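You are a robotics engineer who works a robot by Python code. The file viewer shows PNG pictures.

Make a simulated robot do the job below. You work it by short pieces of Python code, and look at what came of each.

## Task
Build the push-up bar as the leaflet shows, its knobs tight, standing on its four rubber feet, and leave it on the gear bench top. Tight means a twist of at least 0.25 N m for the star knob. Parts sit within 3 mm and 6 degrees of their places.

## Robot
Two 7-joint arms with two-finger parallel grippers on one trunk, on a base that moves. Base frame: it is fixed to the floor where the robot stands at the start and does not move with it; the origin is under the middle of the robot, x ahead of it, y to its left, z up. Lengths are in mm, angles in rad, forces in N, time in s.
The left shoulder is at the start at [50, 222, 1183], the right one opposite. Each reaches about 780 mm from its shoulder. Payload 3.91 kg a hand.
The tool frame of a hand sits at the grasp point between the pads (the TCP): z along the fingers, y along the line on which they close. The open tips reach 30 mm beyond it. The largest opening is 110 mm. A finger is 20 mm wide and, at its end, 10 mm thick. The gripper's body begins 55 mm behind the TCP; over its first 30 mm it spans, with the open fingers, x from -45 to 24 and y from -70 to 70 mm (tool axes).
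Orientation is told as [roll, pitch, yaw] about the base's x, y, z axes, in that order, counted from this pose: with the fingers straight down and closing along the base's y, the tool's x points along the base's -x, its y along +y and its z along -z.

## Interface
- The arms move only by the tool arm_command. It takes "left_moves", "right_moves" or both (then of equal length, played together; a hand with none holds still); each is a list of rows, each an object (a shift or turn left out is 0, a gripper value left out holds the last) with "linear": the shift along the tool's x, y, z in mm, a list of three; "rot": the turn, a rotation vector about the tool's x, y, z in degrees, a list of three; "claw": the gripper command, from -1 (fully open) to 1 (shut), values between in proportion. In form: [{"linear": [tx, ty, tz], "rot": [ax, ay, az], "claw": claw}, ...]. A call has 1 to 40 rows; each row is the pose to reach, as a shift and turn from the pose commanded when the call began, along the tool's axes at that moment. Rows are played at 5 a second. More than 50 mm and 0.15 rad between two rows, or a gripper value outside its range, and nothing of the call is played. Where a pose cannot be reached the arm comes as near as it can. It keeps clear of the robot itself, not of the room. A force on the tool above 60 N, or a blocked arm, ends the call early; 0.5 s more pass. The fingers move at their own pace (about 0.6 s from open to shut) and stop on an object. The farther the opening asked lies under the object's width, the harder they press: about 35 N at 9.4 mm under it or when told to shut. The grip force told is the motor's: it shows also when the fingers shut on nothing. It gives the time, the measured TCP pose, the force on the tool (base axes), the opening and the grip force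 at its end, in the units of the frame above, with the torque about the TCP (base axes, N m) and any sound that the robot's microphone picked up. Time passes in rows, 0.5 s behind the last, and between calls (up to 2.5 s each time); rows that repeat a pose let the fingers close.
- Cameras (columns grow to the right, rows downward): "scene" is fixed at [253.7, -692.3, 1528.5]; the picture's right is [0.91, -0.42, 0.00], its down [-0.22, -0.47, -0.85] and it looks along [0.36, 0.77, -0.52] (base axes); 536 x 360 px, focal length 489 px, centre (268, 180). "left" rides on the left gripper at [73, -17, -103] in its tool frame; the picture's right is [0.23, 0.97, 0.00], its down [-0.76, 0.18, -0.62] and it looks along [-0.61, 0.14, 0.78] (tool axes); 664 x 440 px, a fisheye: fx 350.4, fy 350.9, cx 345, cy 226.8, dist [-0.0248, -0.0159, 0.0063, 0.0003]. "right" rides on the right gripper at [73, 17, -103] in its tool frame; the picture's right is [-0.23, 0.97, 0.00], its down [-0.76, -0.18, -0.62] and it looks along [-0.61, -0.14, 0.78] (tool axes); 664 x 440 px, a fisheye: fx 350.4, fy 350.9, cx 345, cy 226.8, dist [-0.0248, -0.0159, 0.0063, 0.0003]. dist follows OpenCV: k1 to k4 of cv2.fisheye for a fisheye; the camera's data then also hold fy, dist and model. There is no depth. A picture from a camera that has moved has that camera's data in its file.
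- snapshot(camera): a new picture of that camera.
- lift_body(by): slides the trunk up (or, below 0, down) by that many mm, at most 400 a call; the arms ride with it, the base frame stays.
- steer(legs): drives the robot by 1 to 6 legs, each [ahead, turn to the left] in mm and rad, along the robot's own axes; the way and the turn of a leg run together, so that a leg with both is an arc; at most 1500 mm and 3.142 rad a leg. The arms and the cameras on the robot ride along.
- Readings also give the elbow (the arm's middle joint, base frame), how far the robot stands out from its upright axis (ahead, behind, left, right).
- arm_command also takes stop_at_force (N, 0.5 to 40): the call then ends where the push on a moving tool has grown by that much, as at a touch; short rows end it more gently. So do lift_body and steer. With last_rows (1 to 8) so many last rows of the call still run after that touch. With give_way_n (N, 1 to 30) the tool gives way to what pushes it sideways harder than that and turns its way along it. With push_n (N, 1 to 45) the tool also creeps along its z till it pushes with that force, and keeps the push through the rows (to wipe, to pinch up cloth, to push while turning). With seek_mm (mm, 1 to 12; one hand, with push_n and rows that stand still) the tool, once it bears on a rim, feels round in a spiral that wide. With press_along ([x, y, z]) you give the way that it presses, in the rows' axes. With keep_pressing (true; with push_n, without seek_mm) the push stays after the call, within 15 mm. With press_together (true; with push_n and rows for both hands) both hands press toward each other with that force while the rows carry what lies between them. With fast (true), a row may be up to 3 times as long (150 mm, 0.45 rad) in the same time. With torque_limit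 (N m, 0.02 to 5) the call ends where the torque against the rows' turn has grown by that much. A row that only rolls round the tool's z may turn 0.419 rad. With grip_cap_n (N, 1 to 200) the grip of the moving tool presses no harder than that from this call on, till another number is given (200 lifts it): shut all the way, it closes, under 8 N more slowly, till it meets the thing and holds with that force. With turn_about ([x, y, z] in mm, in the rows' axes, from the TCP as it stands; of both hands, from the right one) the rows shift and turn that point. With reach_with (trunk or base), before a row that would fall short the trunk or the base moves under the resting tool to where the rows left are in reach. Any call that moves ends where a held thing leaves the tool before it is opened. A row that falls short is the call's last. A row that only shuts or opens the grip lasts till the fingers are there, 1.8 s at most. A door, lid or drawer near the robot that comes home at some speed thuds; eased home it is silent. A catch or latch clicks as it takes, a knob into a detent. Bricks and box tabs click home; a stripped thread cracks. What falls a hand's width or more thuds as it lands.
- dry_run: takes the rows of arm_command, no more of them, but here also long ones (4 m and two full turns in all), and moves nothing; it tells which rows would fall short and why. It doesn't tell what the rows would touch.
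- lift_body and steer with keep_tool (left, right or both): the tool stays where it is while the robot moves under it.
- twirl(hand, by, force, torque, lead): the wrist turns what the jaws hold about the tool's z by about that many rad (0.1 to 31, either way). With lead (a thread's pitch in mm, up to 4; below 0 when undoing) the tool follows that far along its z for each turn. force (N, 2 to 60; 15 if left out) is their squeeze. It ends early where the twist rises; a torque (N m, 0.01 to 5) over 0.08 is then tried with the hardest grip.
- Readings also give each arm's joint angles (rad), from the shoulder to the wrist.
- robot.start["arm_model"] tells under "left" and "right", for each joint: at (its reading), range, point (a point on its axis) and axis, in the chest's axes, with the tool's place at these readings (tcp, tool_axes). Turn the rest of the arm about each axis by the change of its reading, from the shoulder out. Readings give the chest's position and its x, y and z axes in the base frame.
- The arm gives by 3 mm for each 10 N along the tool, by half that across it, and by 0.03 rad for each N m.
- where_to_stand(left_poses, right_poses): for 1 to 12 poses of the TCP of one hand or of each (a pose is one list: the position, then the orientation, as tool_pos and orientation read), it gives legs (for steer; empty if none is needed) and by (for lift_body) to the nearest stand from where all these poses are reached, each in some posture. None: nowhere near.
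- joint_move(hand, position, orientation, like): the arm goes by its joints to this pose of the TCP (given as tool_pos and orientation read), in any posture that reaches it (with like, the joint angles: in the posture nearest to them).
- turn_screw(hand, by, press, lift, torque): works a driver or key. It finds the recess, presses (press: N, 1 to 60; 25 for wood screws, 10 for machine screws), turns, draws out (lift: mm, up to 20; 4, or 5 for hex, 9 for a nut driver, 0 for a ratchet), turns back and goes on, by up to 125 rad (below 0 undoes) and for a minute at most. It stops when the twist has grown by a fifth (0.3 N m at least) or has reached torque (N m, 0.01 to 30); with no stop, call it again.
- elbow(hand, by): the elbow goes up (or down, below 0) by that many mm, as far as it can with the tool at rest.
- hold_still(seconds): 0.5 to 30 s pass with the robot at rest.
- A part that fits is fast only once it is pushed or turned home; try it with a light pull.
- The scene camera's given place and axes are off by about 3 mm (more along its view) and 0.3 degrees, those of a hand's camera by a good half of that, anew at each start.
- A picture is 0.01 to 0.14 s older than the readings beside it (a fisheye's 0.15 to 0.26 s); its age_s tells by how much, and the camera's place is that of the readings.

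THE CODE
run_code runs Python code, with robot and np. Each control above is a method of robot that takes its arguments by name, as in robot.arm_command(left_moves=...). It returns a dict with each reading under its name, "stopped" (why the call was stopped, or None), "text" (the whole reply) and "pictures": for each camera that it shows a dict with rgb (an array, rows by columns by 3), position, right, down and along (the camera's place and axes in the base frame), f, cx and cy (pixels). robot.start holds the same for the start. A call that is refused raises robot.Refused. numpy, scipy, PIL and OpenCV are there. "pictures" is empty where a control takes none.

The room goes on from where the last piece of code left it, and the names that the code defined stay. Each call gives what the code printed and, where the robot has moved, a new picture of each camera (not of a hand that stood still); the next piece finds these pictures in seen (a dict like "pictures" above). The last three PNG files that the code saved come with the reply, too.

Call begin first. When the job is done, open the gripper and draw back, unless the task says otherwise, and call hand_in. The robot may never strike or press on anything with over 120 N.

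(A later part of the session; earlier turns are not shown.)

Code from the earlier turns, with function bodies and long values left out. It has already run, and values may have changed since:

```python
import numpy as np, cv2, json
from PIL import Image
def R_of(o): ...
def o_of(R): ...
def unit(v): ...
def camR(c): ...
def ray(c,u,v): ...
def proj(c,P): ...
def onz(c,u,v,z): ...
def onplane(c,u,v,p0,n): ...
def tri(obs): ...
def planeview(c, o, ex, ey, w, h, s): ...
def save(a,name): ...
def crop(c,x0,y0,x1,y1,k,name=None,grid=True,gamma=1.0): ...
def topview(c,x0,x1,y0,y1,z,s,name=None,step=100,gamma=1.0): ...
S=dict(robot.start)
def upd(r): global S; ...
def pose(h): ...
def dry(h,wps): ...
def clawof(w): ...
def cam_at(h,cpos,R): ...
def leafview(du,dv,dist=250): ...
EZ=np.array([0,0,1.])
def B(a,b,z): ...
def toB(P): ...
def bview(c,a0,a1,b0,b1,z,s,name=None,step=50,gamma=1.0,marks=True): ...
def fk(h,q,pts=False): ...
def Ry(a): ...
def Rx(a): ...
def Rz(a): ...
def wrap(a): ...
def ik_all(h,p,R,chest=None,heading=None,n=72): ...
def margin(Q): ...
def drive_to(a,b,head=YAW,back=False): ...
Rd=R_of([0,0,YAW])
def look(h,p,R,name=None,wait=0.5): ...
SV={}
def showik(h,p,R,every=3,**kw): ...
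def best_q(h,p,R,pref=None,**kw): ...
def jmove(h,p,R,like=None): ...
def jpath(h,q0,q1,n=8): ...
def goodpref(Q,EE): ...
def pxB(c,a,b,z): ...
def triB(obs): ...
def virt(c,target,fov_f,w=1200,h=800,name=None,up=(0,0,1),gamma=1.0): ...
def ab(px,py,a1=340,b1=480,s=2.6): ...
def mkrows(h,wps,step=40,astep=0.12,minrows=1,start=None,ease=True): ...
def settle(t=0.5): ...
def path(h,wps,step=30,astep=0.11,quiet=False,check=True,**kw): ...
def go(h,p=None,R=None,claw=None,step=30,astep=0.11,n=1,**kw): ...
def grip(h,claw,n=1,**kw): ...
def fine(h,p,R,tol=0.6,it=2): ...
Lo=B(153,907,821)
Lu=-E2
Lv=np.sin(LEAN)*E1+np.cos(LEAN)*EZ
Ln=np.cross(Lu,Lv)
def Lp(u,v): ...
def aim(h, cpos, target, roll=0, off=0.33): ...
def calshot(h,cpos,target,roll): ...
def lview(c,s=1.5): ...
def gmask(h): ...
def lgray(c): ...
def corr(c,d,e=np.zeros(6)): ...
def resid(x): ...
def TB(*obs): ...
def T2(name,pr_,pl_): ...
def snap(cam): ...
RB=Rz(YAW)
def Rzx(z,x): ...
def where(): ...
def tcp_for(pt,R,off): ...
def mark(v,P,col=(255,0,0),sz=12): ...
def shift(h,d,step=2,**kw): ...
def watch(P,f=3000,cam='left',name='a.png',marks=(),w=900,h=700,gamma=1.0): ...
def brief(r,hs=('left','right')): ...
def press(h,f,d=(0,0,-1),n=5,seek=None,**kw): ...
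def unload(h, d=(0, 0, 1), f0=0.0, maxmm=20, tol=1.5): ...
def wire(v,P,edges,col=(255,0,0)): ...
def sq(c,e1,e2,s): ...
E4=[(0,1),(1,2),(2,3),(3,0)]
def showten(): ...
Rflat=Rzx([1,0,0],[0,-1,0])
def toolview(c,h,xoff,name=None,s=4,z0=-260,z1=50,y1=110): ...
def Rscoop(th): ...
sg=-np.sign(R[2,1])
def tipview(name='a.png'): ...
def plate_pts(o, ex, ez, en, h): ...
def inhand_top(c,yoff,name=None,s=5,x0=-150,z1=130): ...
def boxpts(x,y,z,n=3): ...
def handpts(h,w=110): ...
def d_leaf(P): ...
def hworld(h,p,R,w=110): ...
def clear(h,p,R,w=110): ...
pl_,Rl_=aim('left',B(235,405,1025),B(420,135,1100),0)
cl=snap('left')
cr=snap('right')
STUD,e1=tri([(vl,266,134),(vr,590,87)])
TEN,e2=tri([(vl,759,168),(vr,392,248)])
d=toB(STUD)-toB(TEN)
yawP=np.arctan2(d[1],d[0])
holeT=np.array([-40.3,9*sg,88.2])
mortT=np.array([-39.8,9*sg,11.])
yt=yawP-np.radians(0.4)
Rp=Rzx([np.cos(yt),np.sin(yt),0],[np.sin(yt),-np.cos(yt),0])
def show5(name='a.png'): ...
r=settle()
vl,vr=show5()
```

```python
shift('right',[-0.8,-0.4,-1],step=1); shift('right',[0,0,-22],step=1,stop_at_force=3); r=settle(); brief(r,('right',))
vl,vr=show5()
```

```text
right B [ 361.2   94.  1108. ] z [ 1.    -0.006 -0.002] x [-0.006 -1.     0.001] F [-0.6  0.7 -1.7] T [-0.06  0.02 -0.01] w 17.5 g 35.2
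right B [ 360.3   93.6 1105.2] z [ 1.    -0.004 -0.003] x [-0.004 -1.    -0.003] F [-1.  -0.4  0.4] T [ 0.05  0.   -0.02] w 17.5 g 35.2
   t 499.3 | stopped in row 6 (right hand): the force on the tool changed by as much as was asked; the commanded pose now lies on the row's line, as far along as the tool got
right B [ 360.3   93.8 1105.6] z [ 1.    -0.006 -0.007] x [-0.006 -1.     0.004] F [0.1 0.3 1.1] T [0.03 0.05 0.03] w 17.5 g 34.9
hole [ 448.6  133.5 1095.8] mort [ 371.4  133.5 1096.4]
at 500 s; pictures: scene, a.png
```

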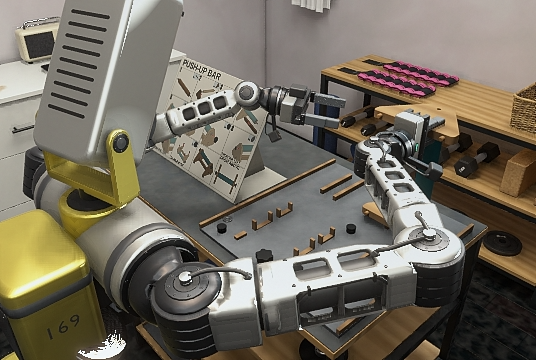

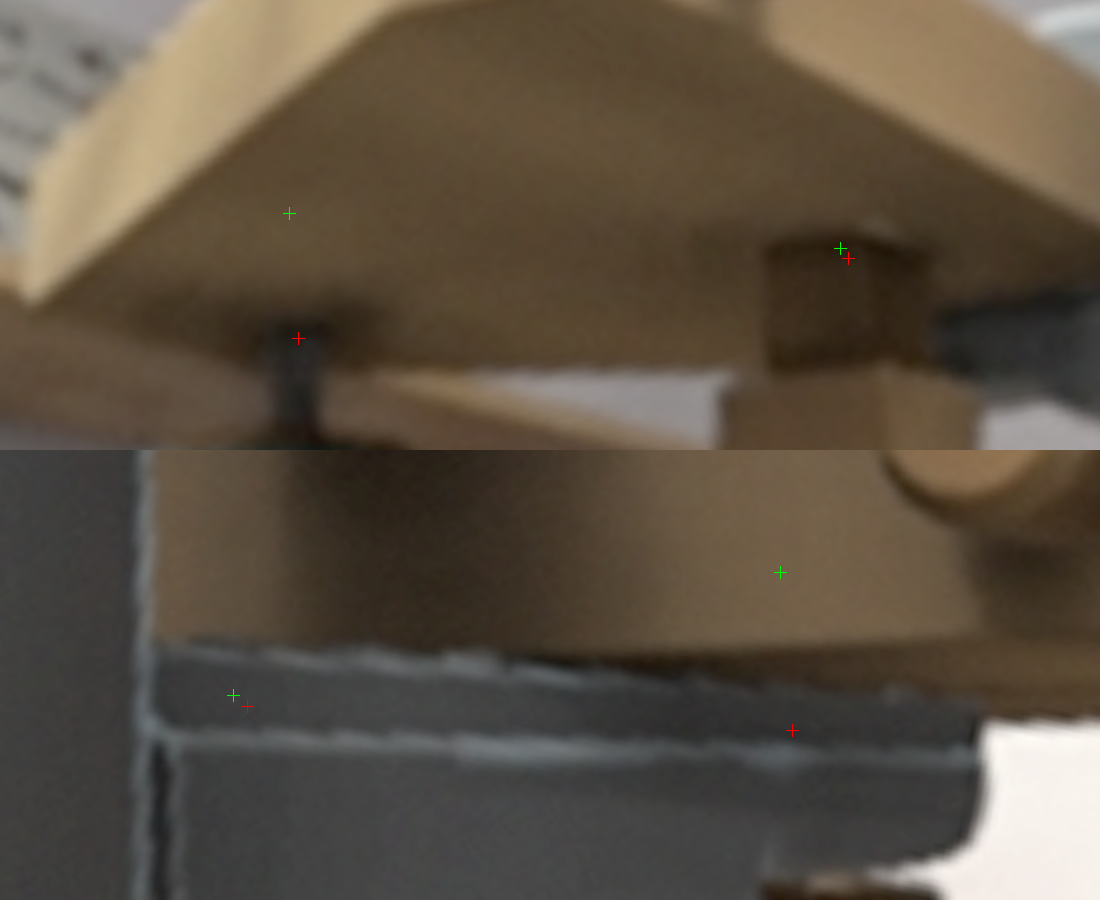

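```python
shift('right',[0,0,4],step=1); settle(1)
def show5b():
    p,R=pose('right'); cr=snap('right'); cl=snap('left'); p,R=cr['tp'],cr['tR']; dn=R[:,1]*sg
    vr=virt(cr,p+R@((holeT+mortT)/2+[0,35*sg,-8]),1700,1100,500,gamma=0.7)
    vl=virt(cl,B(410,135,1090),2800,1100,450,gamma=0.6)
    for v in (vr,vl):
        m=p+R@mortT; h_=p+R@holeT
        P=sq(m+dn*22,R[:,0],R[:,2],22)+sq(m+dn*70,R[:,0],R[:,2],22); wire(v,P,[(0,4),(1,5),(2,6),(3,7)])
        wire(v,sq(m,R[:,0],R[:,2],15),E4,(0,255,0))
        lat=unit(np.cross(h_-v['position'],dn))
        wire(v,[h_+lat*4+dn*3,h_+lat*4+dn*18,h_-lat*4+dn*3,h_-lat*4+dn*18,h_+lat*21+dn*25,h_+lat*21+dn*70,h_-lat*21+dn*25,h_-lat*21+dn*70],[(0,1),(2,3),(4,5),(6,7)])
    save(np.vstack([vl['rgb'],vr['rgb']]),'a.png'); print('hole',toB(p+R@holeT),'mort',toB(p+R@mortT))
show5b()
```

```text
right B [ 359.2   93.8 1108.5] z [ 1.    -0.006 -0.009] x [-0.006 -1.     0.006] F [-0.7 -1.4 -1.5] T [-0.09  0.07 -0.01] w 17.5 g 34.5
hole [ 448.2  133.7 1099. ] mort [ 371.   133.6 1099.7]
at 502 s; pictures: scene, a.png
```

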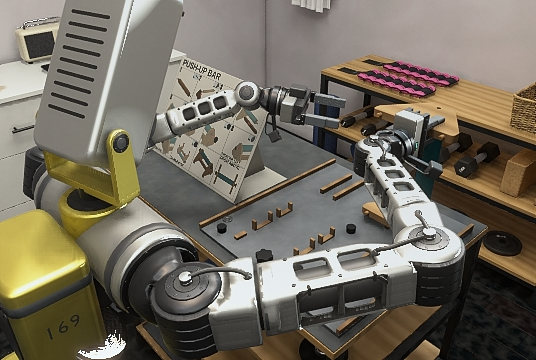

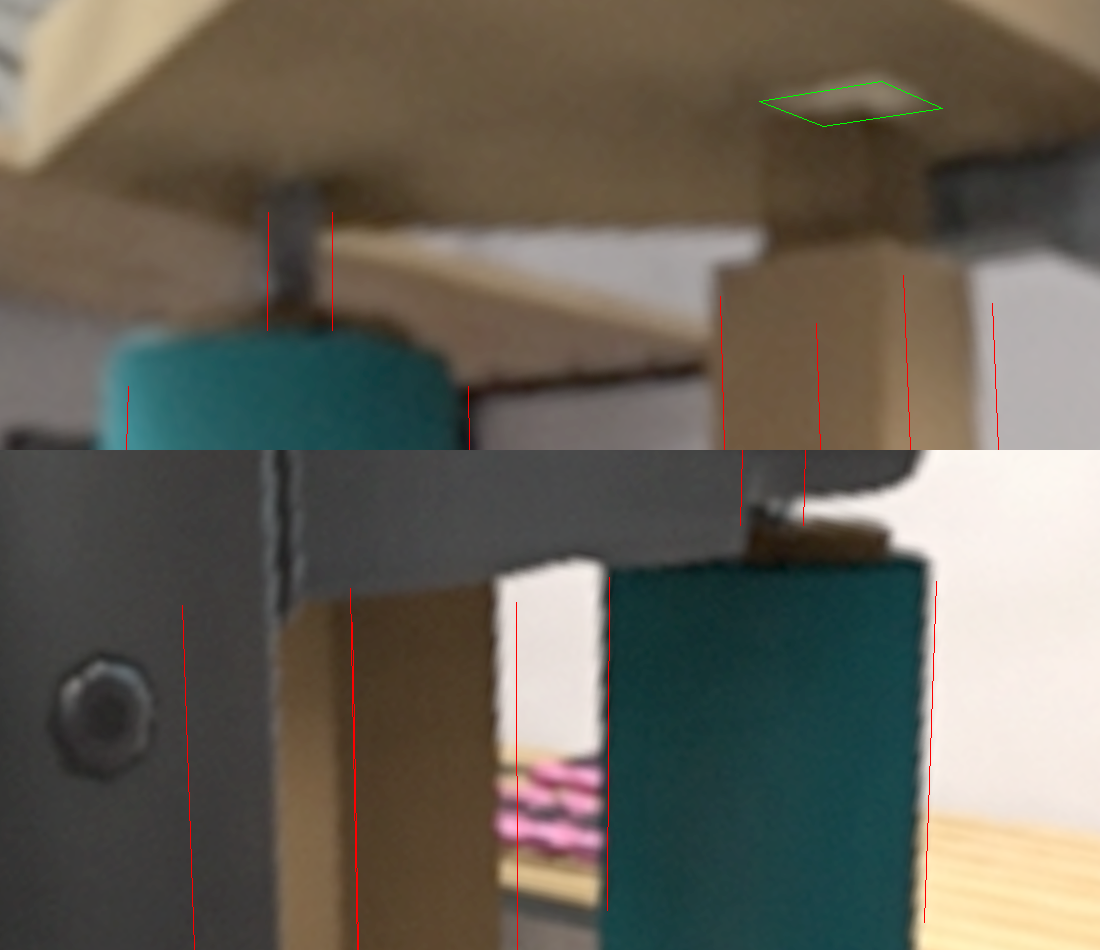

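```python
shift('right',[1.2,1.9,0],step=1); settle(); show5b(); A=Image.open('a.png').copy(); A.save('b.png')
shift('right',[0,0,-22],step=1,stop_at_force=3); r=settle(); brief(r,('right',))
show5b()
```

```text
right B [ 361.9   95.2 1107.4] z [ 1.    -0.006 -0.009] x [-0.006 -1.     0.006] F [ 0.4 -0.1 -1.4] T [-0.08  0.02  0.01] w 17.5 g 35.1
hole [ 450.4  135.1 1098.5] mort [ 373.2  135.  1099.3]
right B [ 360.2   94.4 1090.4] z [ 1.    -0.004 -0.004] x [-0.004 -1.     0.   ] F [0.1 0.6 0.4] T [ 0.05 -0.17 -0.01] w 17.5 g 35.0
   t 508.0 | stopped in row 22 (right hand): the force on the tool changed by as much as was asked; the commanded pose now lies on the row's line, as far along as the tool got
right B [ 360.2   94.5 1090.5] z [ 1.    -0.004 -0.004] x [-0.004 -1.     0.002] F [0.5 0.3 0.9] T [ 0.04 -0.18 -0.02] w 17.5 g 34.4
hole [ 448.1  134.4 1081.1] mort [ 370.9  134.2 1081.4]
at 509 s; pictures: scene, right, b.png, a.png
```

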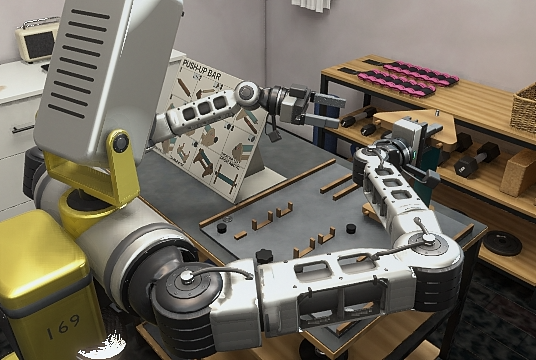

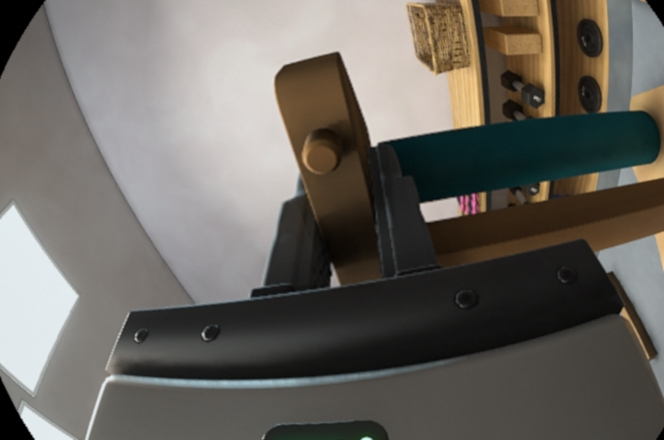

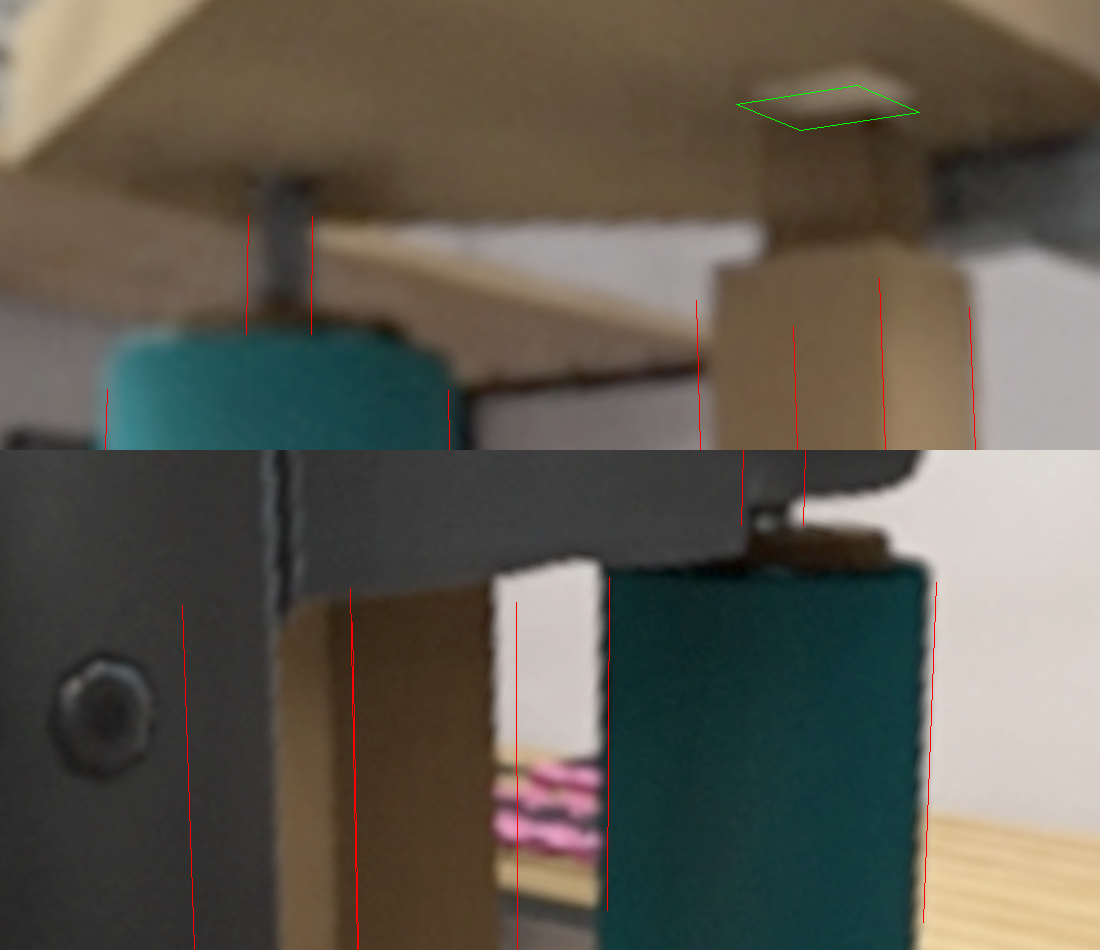

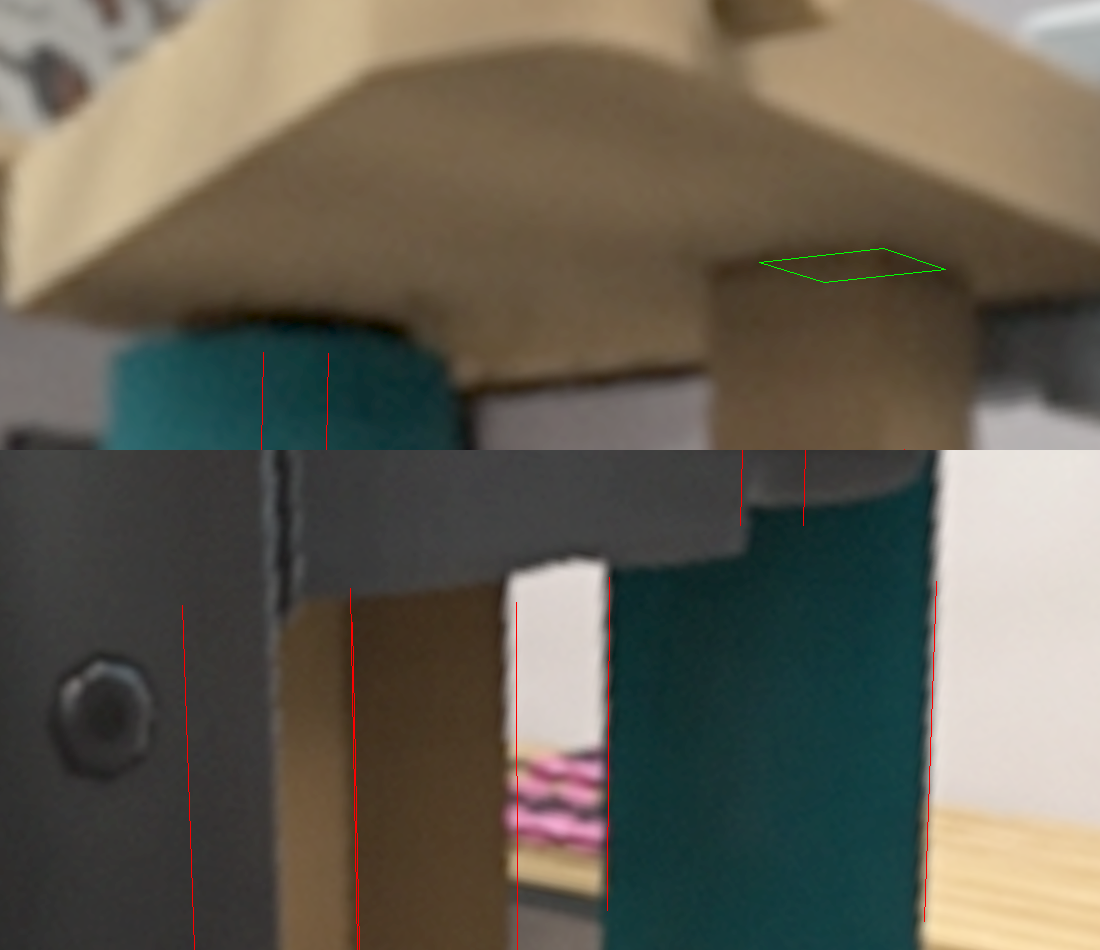

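```python
grip('right',clawof(36)); p,R=pose('right'); go('right',p-R[:,2]*110,R,step=10)
v=watch(B(410,135,1080),f=1500,name='c.png',h=500)
p,R=pose('left'); go('left',p+RB@np.array([-150,60,0]),R,quiet=True); go('left',B(30,480,1060),Rd,quiet=True)
go('right',B(120,-20,1080),Rzx([0.5,0,-0.8],[0,-1,0]),quiet=True,claw=-1)
go('right',B(60,-200,1060),Rzx([0.1,-0.5,-0.85],[0,1,0]) if False else Rzx([0.3,-0.3,-0.9],[-1,0.3,0]),quiet=True); settle()
c1=snap('right')
go('right',B(-120,-380,1060),Rzx([-0.1,-0.6,-0.7],[0,1,0]),quiet=True); settle()
c2=snap('right'); print(S['right_joint angles'])
a=np.hstack([bview(c,-1200,1500,-1600,400,0,0.33,step=250) for c in (c1,c2)]); save(a,'a.png')
```

```text
right B [ 360.1   94.5 1090.3] z [ 1.    -0.004 -0.01 ] x [-0.004 -1.    -0.004] F [-0.5 -0.3 -0.4] T [0.02 0.04 0.  ] w 35.6 g 0.1
right B [ 253.    95.6 1091. ] z [ 1.    -0.004 -0.01 ] x [-0.004 -1.    -0.004] F [ 0.1 -0.2  0.3] T [0.02 0.01 0.03] w 35.6 g 0.1
[1.276, 2.091, -0.99, 2.026, 1.108, -1.857, 1.342]
at 531 s; pictures: scene, right, left, c.png, a.png
```

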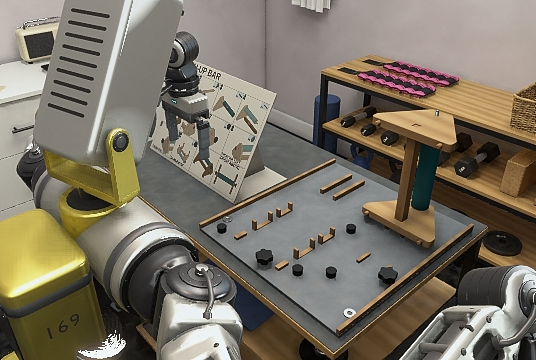

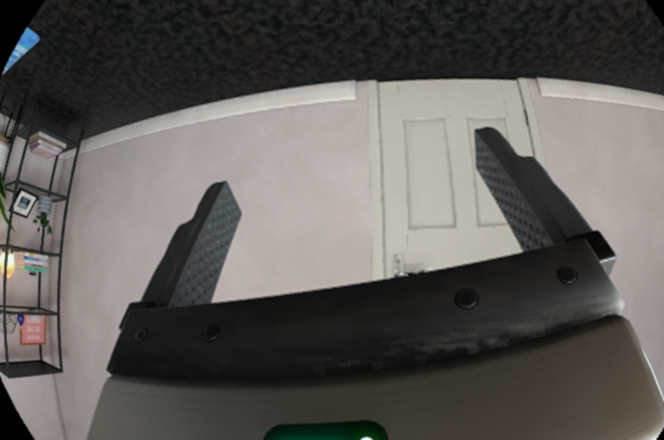

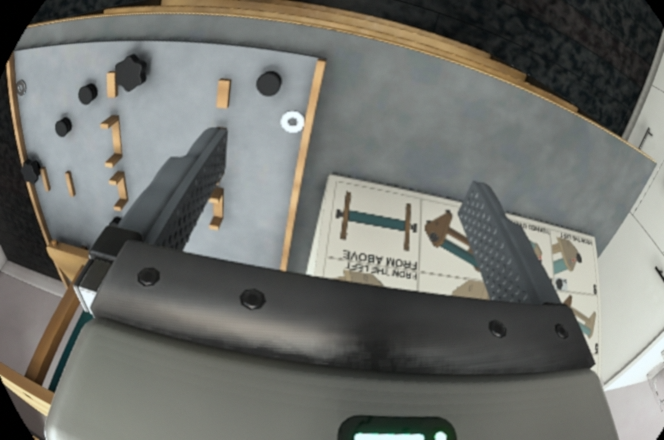

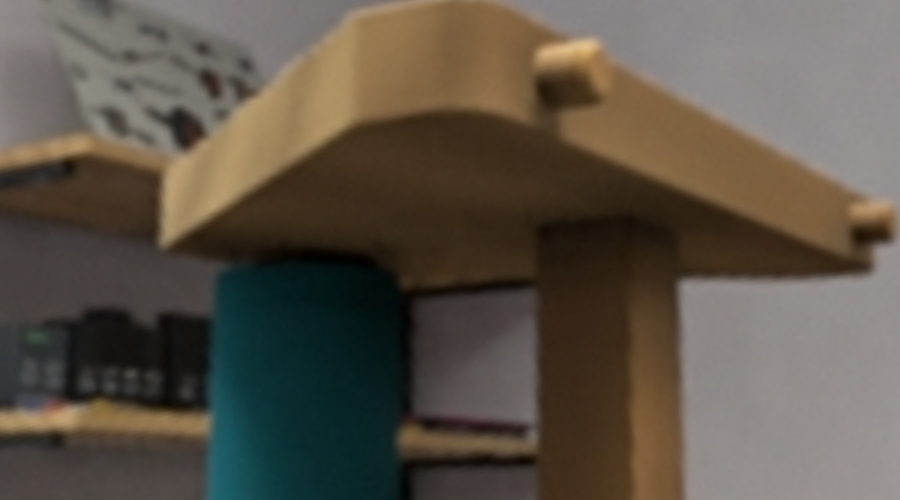

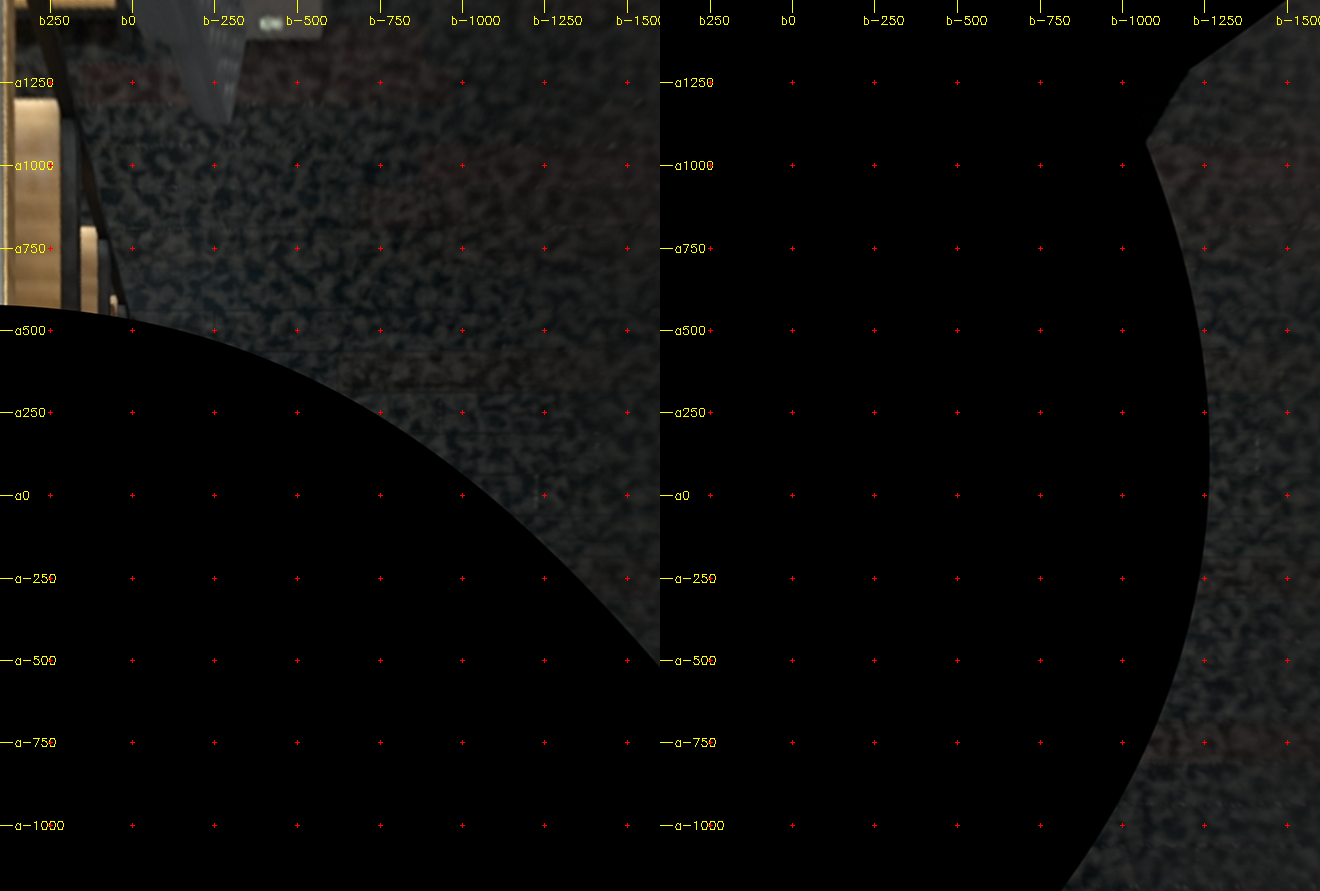

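```python
go('right',B(-100,-300,1020),Rzx([0,-0.05,-1],[0,1,0]),quiet=True); settle(); c3=snap('right'); print(S['right_joint angles'])
a=np.hstack([bview(c,-1200,1500,-1600,400,0,0.33,step=250,gamma=0.6) for c in (c3,SV['cr0'])]); save(a,'a.png')
go('right',B(50,-100,1040),Rd,quiet=True); print(S['right_joint angles'],toB(S['right_elbow']),S['left_joint angles']); where()
```

```text
[1.114, 2.124, -0.927, 1.89, 1.824, -1.714, 1.438]
[-0.204, 2.087, 0.394, 1.93, 2.1, -1.534, 0.515] [-208.4 -229.  1230.6] [1.888, 1.011, -1.34, 2.054, 1.976, -1.92, 1.131]
base [-305.4  249.3    0. ] 0.5 chest [-310.2  248.5 1084.5] [406.0, 293.0, 529.0, 550.0]
at 537 s; pictures: scene, right, a.png
```

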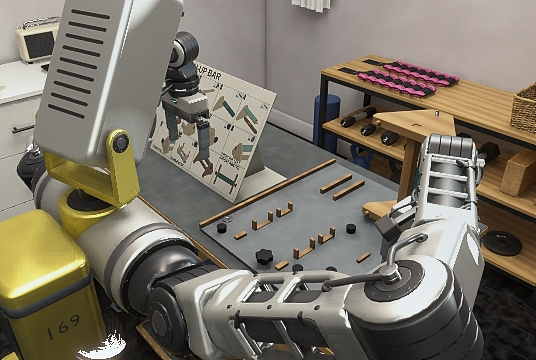

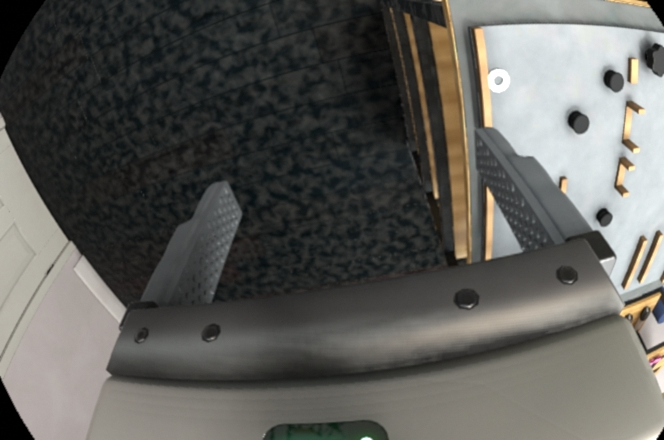

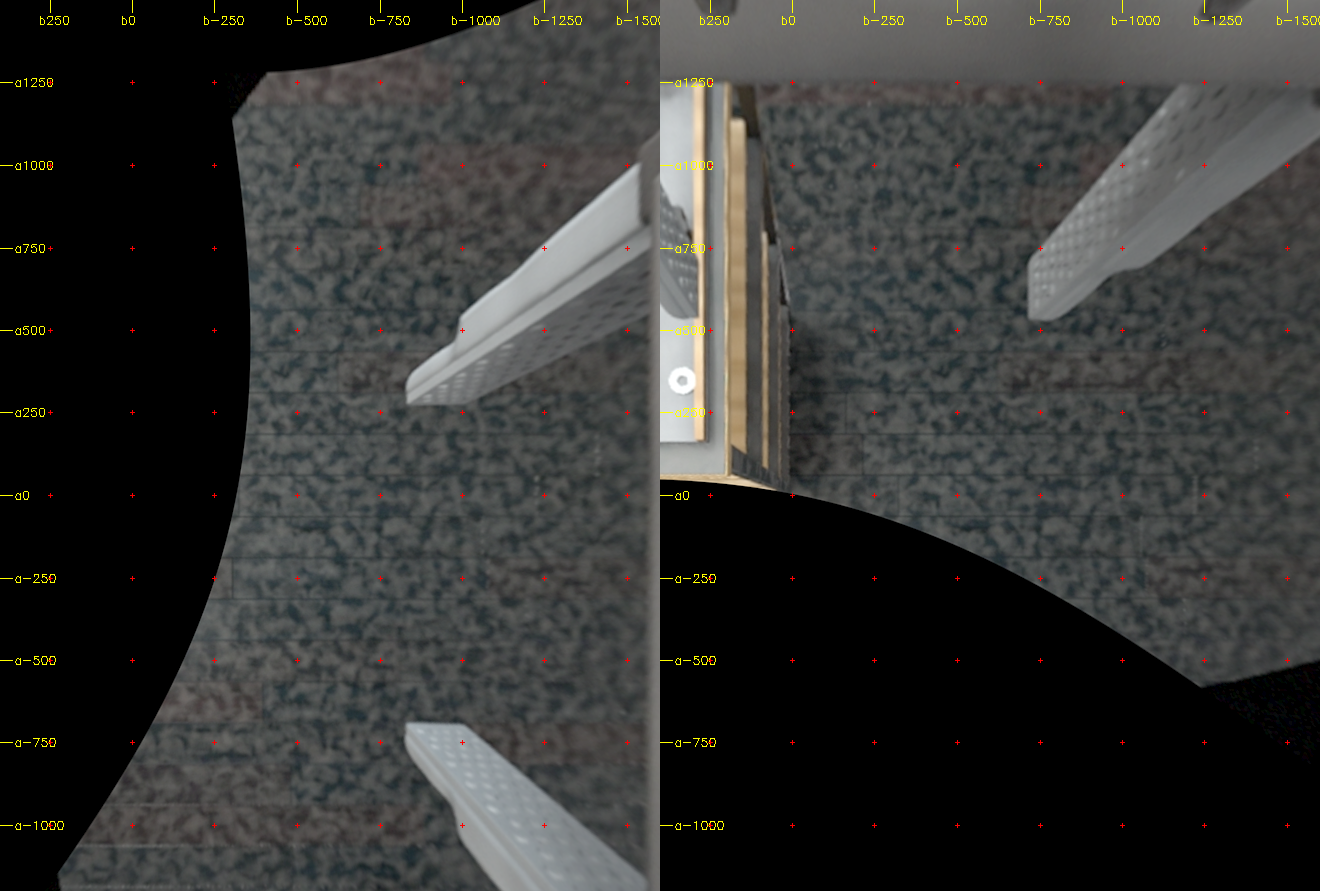

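```python
pr=B(50,-60,1040); qr=best_q('right',pr,Rd,goodpref); jpath('right',S['right_joint angles'],qr,5)
jmove('right',pr,Rd,qr)
RwL=Rzx([0,0,-1],[0,1,0])
go('left',B(93,438,960),RwL,claw=clawof(36),quiet=True); clear('left',B(93,438,859),RwL,36)
go('left',B(93.6,438,895),RwL,step=15,quiet=True); settle(1); print(S['left_joint angles'])
c=snap('left'); SV['wL']=c
bview(c,60,130,400,470,831,12,'a.png',step=10);
```

```text
[  52.4 -100.8 1039.9] [-206.4 -227.8 1231.1] [-0.  0. -1.]
[  14.9 -155.4 1021.1] [-274.8 -260.3 1163.9] [ 0.06  0.2  -0.98]
[  24.3 -117.   991.4] [-251.8 -271.2 1096.6] [ 0.04  0.38 -0.92]
[  45.7  -58.8 1000.4] [-187.7 -262.4 1104.2] [-0.03  0.32 -0.95]
[  50.1  -59.9 1039.9] [-170.9 -240.2 1185.2] [ 0. -0. -1.]
right B [  49.7  -60.1 1040.1] z [ 0.001  0.004 -1.   ] x [-1.    -0.002 -0.001] F [ 0.2  0.3 -0.2] T [-0.   -0.01 -0.01] w 109.5 g 0.0
[ 2.44  1.19 -2.07  1.99  1.97 -1.74  0.76] elbow [-169.6 -243.  1176. ]
clear: leaflet 48 lowest 829 other hand 392
[1.55, 0.852, -1.541, 1.958, 1.566, -1.59, -0.471]
at 550 s; pictures: scene, right, left, a.png
```

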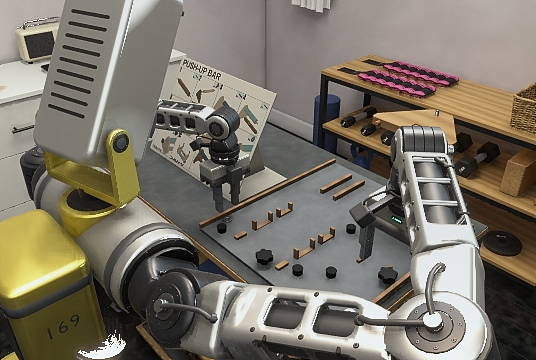

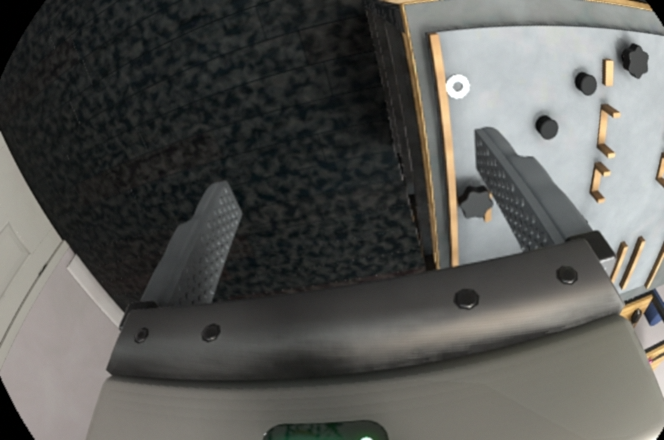

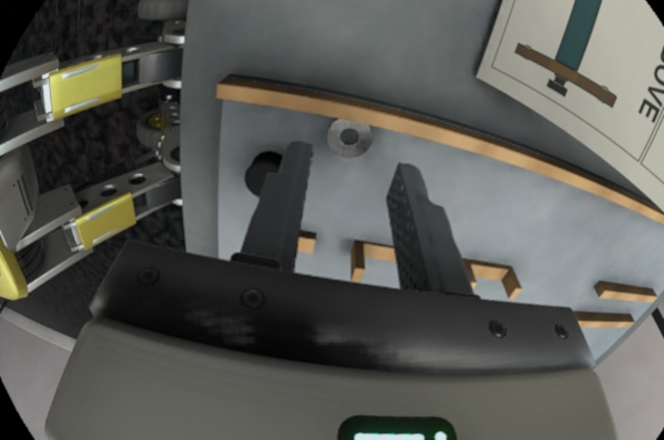

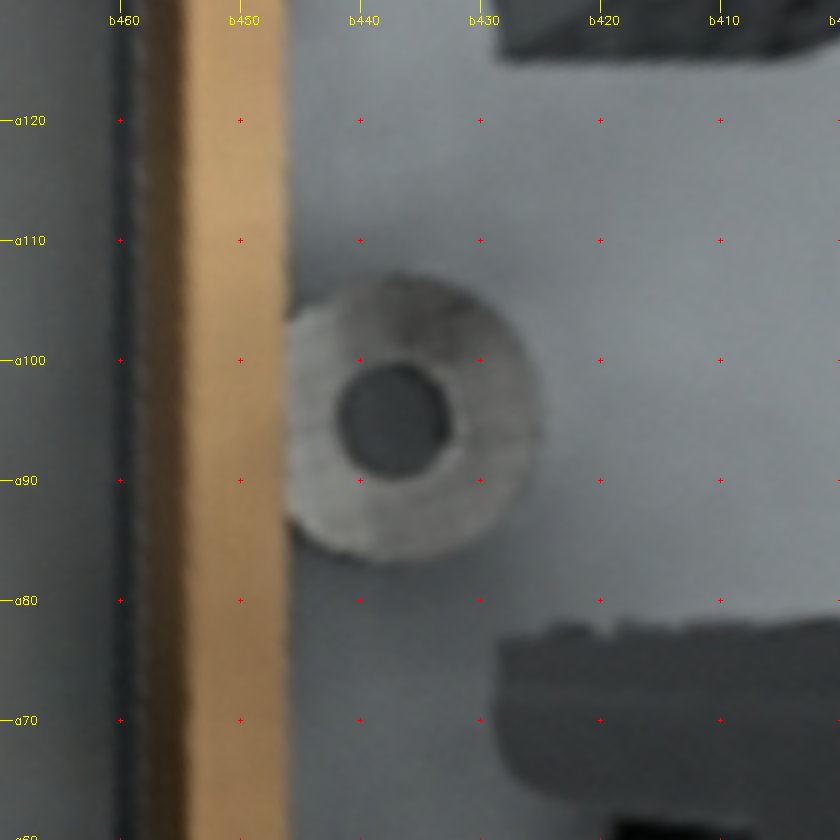

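```python
go('left',B(95,436.3,875),RwL,step=5,quiet=True); fine('left',B(95,436.3,875),RwL)
shift('left',[0,0,-22],step=1,stop_at_force=2.5); r=settle(); brief(r,('left',))
def ownview(h,zt=29,name='a.png',s=14,half=30,gamma=0.7,c=None):
    c=snap(h) if c is None else c; p,R=c['tp'],c['tR']
    a=planeview(c,p+R@np.array([half,-half*1.3,zt]),R[:,1],-R[:,0],2.6*half,2*half,s)
    a=np.ascontiguousarray((255*(a/255.)**gamma).astype(np.uint8))
    for x in range(-20,21,10):
        for y in range(-30,31,10): cv2.drawMarker(a,(int((y+half*1.3)*s),int((half-x)*s)),(255,0,0),cv2.MARKER_CROSS,13 if x==y==0 else 5,1)
    if name: save(a,name)
    return a   # picture: right = tool +y, up = tool +x, crosses every 10 mm
ownview('left');
```

```text
left at [ 94.2 437.7 873.8] err [-0.8  1.4 -1.2] [-0.003 -0.004  0.001]
left B [ 94.3 438.1 858.2] z [ 0.003 -0.008 -1.   ] x [-0.002  1.    -0.008] F [0.6 0.3 0.7] T [0.01 0.01 0.03] w 35.5 g 0.1
   t 557.2 | stopped in row 17 (left hand): the force on the tool changed by as much as was asked; the commanded pose now lies on the row's line, as far along as the tool got
left B [ 94.3 438.1 858.3] z [ 0.003 -0.008 -1.   ] x [-0.002  1.    -0.008] F [-0.1  0.1 -0.1] T [0.02 0.01 0.02] w 36.1 g 0.1
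at 558 s; pictures: scene, left, a.png
```

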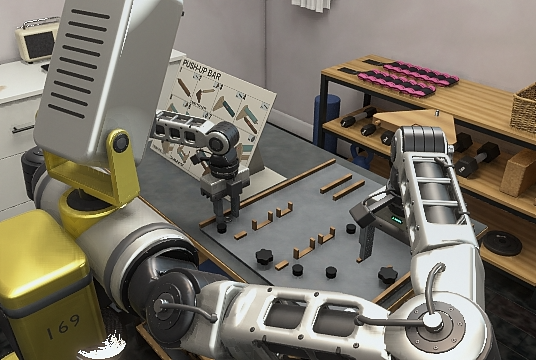

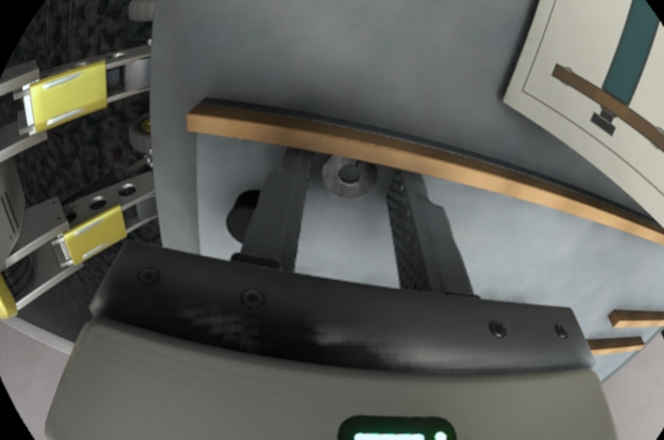

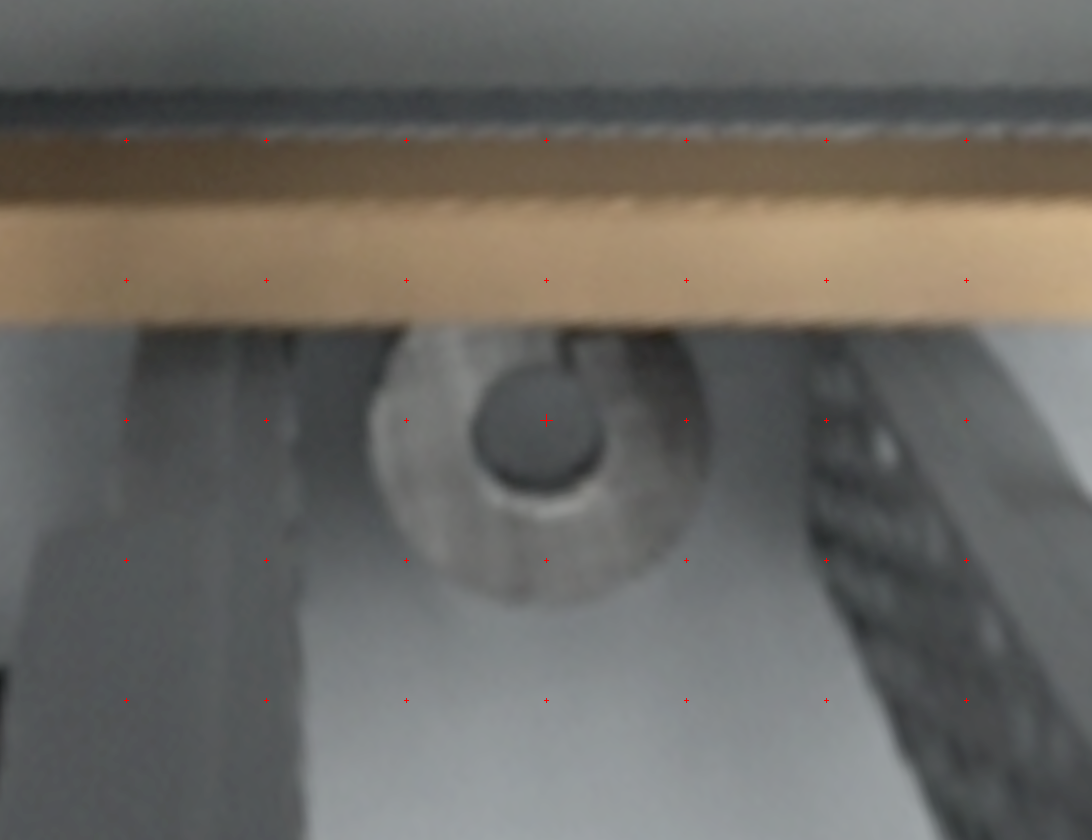

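```python
shift('left',[0,-0.5,-1.2],step=1.5)
grip('left',1,n=6,grip_cap_n=20)
a0=ownview('left',name=None,s=8)
shift('left',[0,-2,30],step=3); r=settle(3); brief(r,('left',))
a1=ownview('left',name=None,s=8); save(np.hstack([a0,a1]),'a.png')
```

```text
left B [ 94.  437.8 858.3] z [ 0.005 -0.005 -1.   ] x [ 0.006  1.    -0.005] F [0.7 1.4 2.7] T [ 0.09  0.   -0.06] w 35.8 g 0.0
left B [ 94.3 436.7 859.4] z [ 0.007 -0.    -1.   ] x [ 0.003  1.    -0.   ] F [-0.3 -0.2  1.8] T [0.04 0.05 0.02] w 21.4 g 20.0
left B [ 94.4 435.3 888.4] z [ 0.009 -0.    -1.   ] x [0.003 1.    0.   ] F [-0.6  1.3  0. ] T [0.03 0.02 0.01] w 21.4 g 20.3
left B [ 94.4 435.4 888.2] z [ 0.009 -0.    -1.   ] x [0.003 1.    0.   ] F [ 0.   0.8 -0.8] T [-0.03 -0.01  0.01] w 21.4 g 20.9
at 566 s; pictures: scene, left, a.png
```

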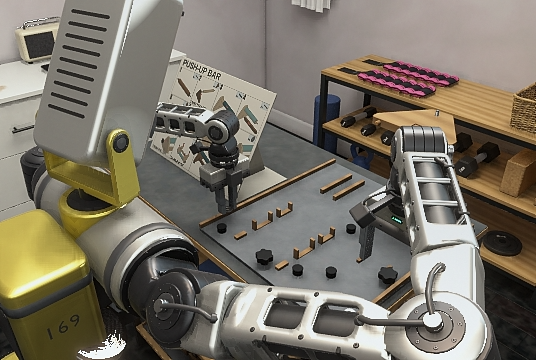

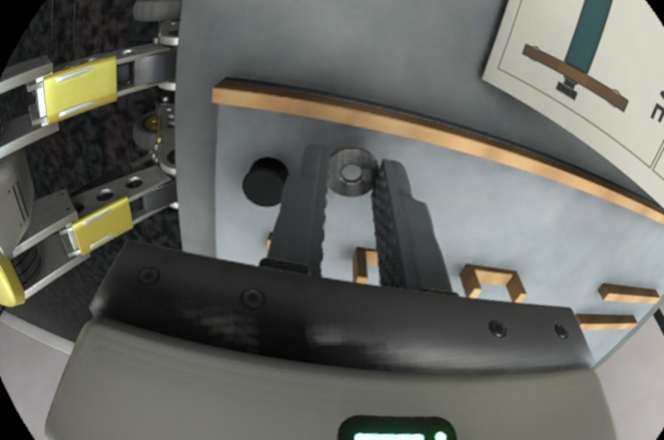

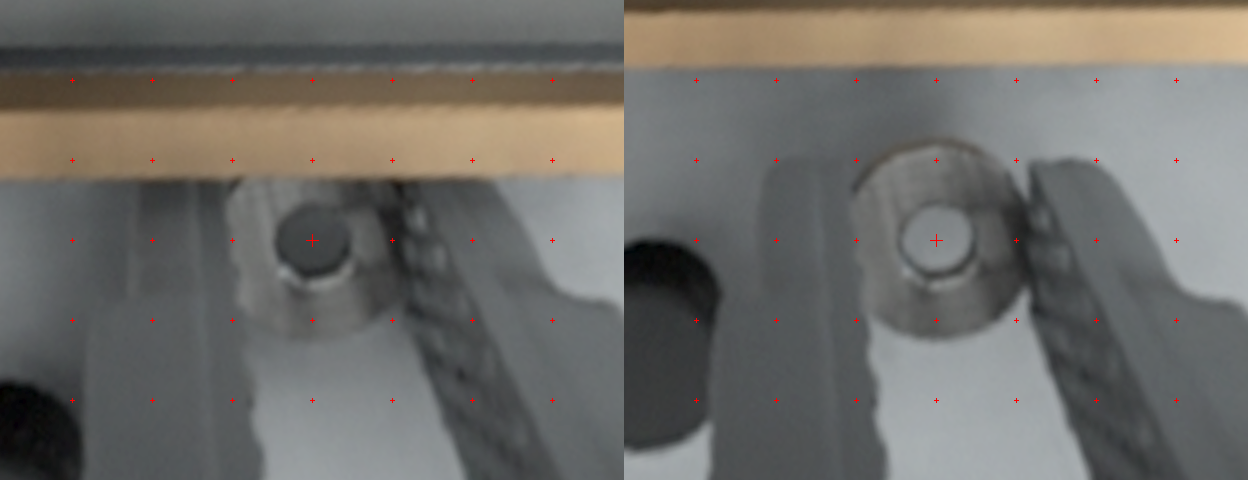

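```python
go('left',B(90,430,960),RwL,step=15,quiet=True)
go('right',B(57,200,1000),Rd,quiet=True,claw=clawof(56))
clear('right',B(57,258.5,900),Rd,56)
go('right',B(57,258.5,905),Rd,step=20,quiet=True); settle(1)
c=snap('right'); SV['kL']=c
a0=bview(c,20,95,220,300,851,8,step=10,gamma=0.6); a1=ownview('left',name=None,s=10)
save(np.hstack([a0,a1]),'a.png')
```

```text
clear: leaflet 212 lowest 870 other hand 74
at 574 s; pictures: scene, right, left, a.png
```

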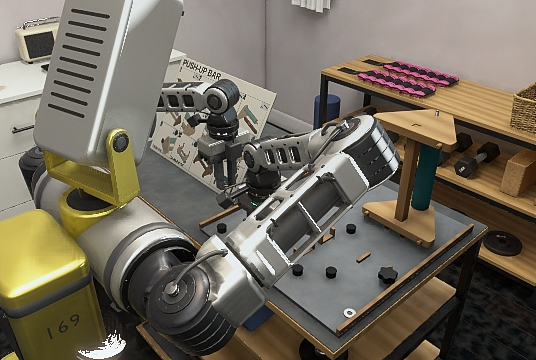

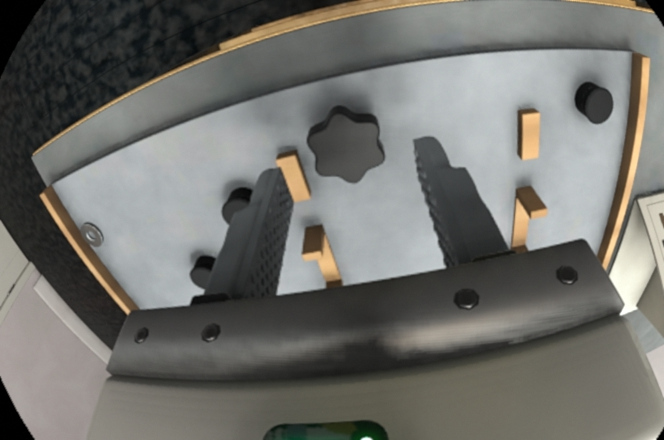

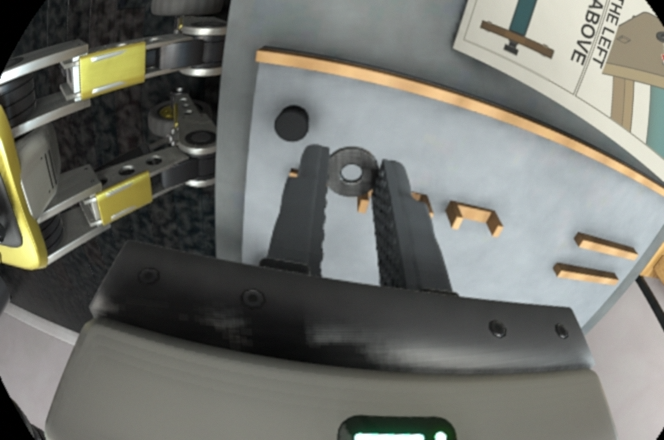

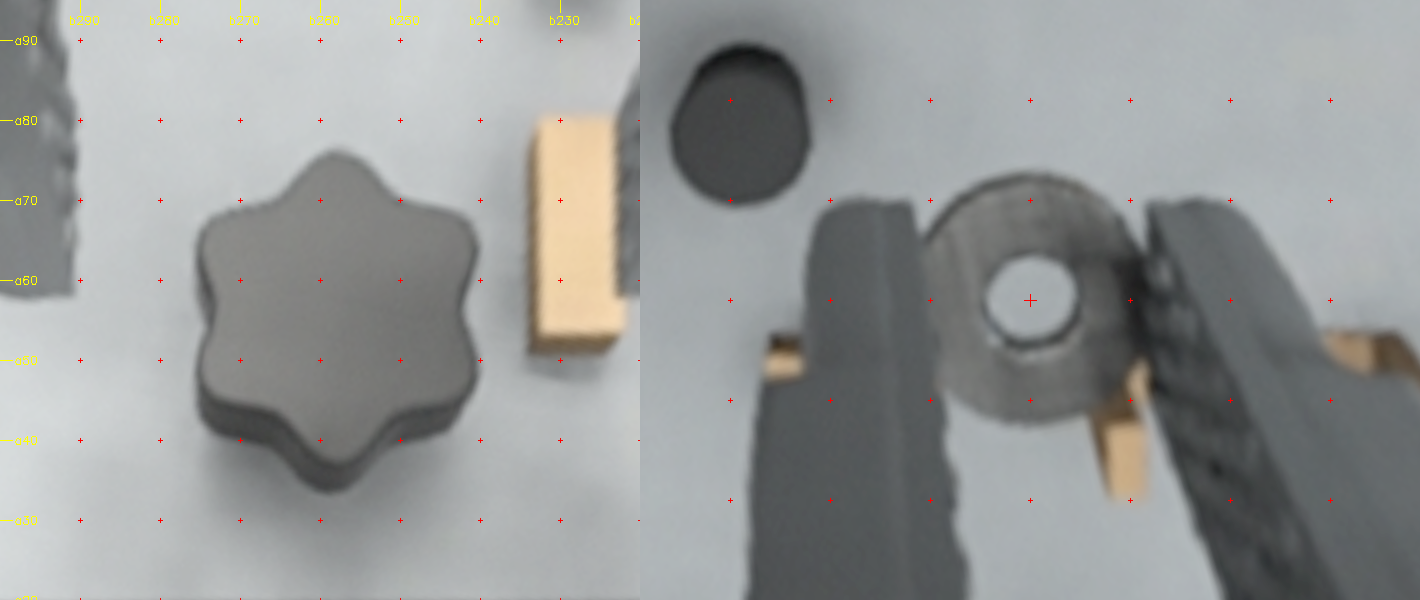

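```python
go('right',B(56.7,257.8,880),Rd,step=5,quiet=True); fine('right',B(56.7,257.8,868),Rd)
p,R=pose('right')
ownview('right',zt=p[2]-851,s=12,gamma=0.6);
```

```text
right at [ 56.5 257.6 868.1] err [-0.2 -0.2  0.1] [ 0.001 -0.002 -0.002]
at 578 s; pictures: scene, right, a.png
```

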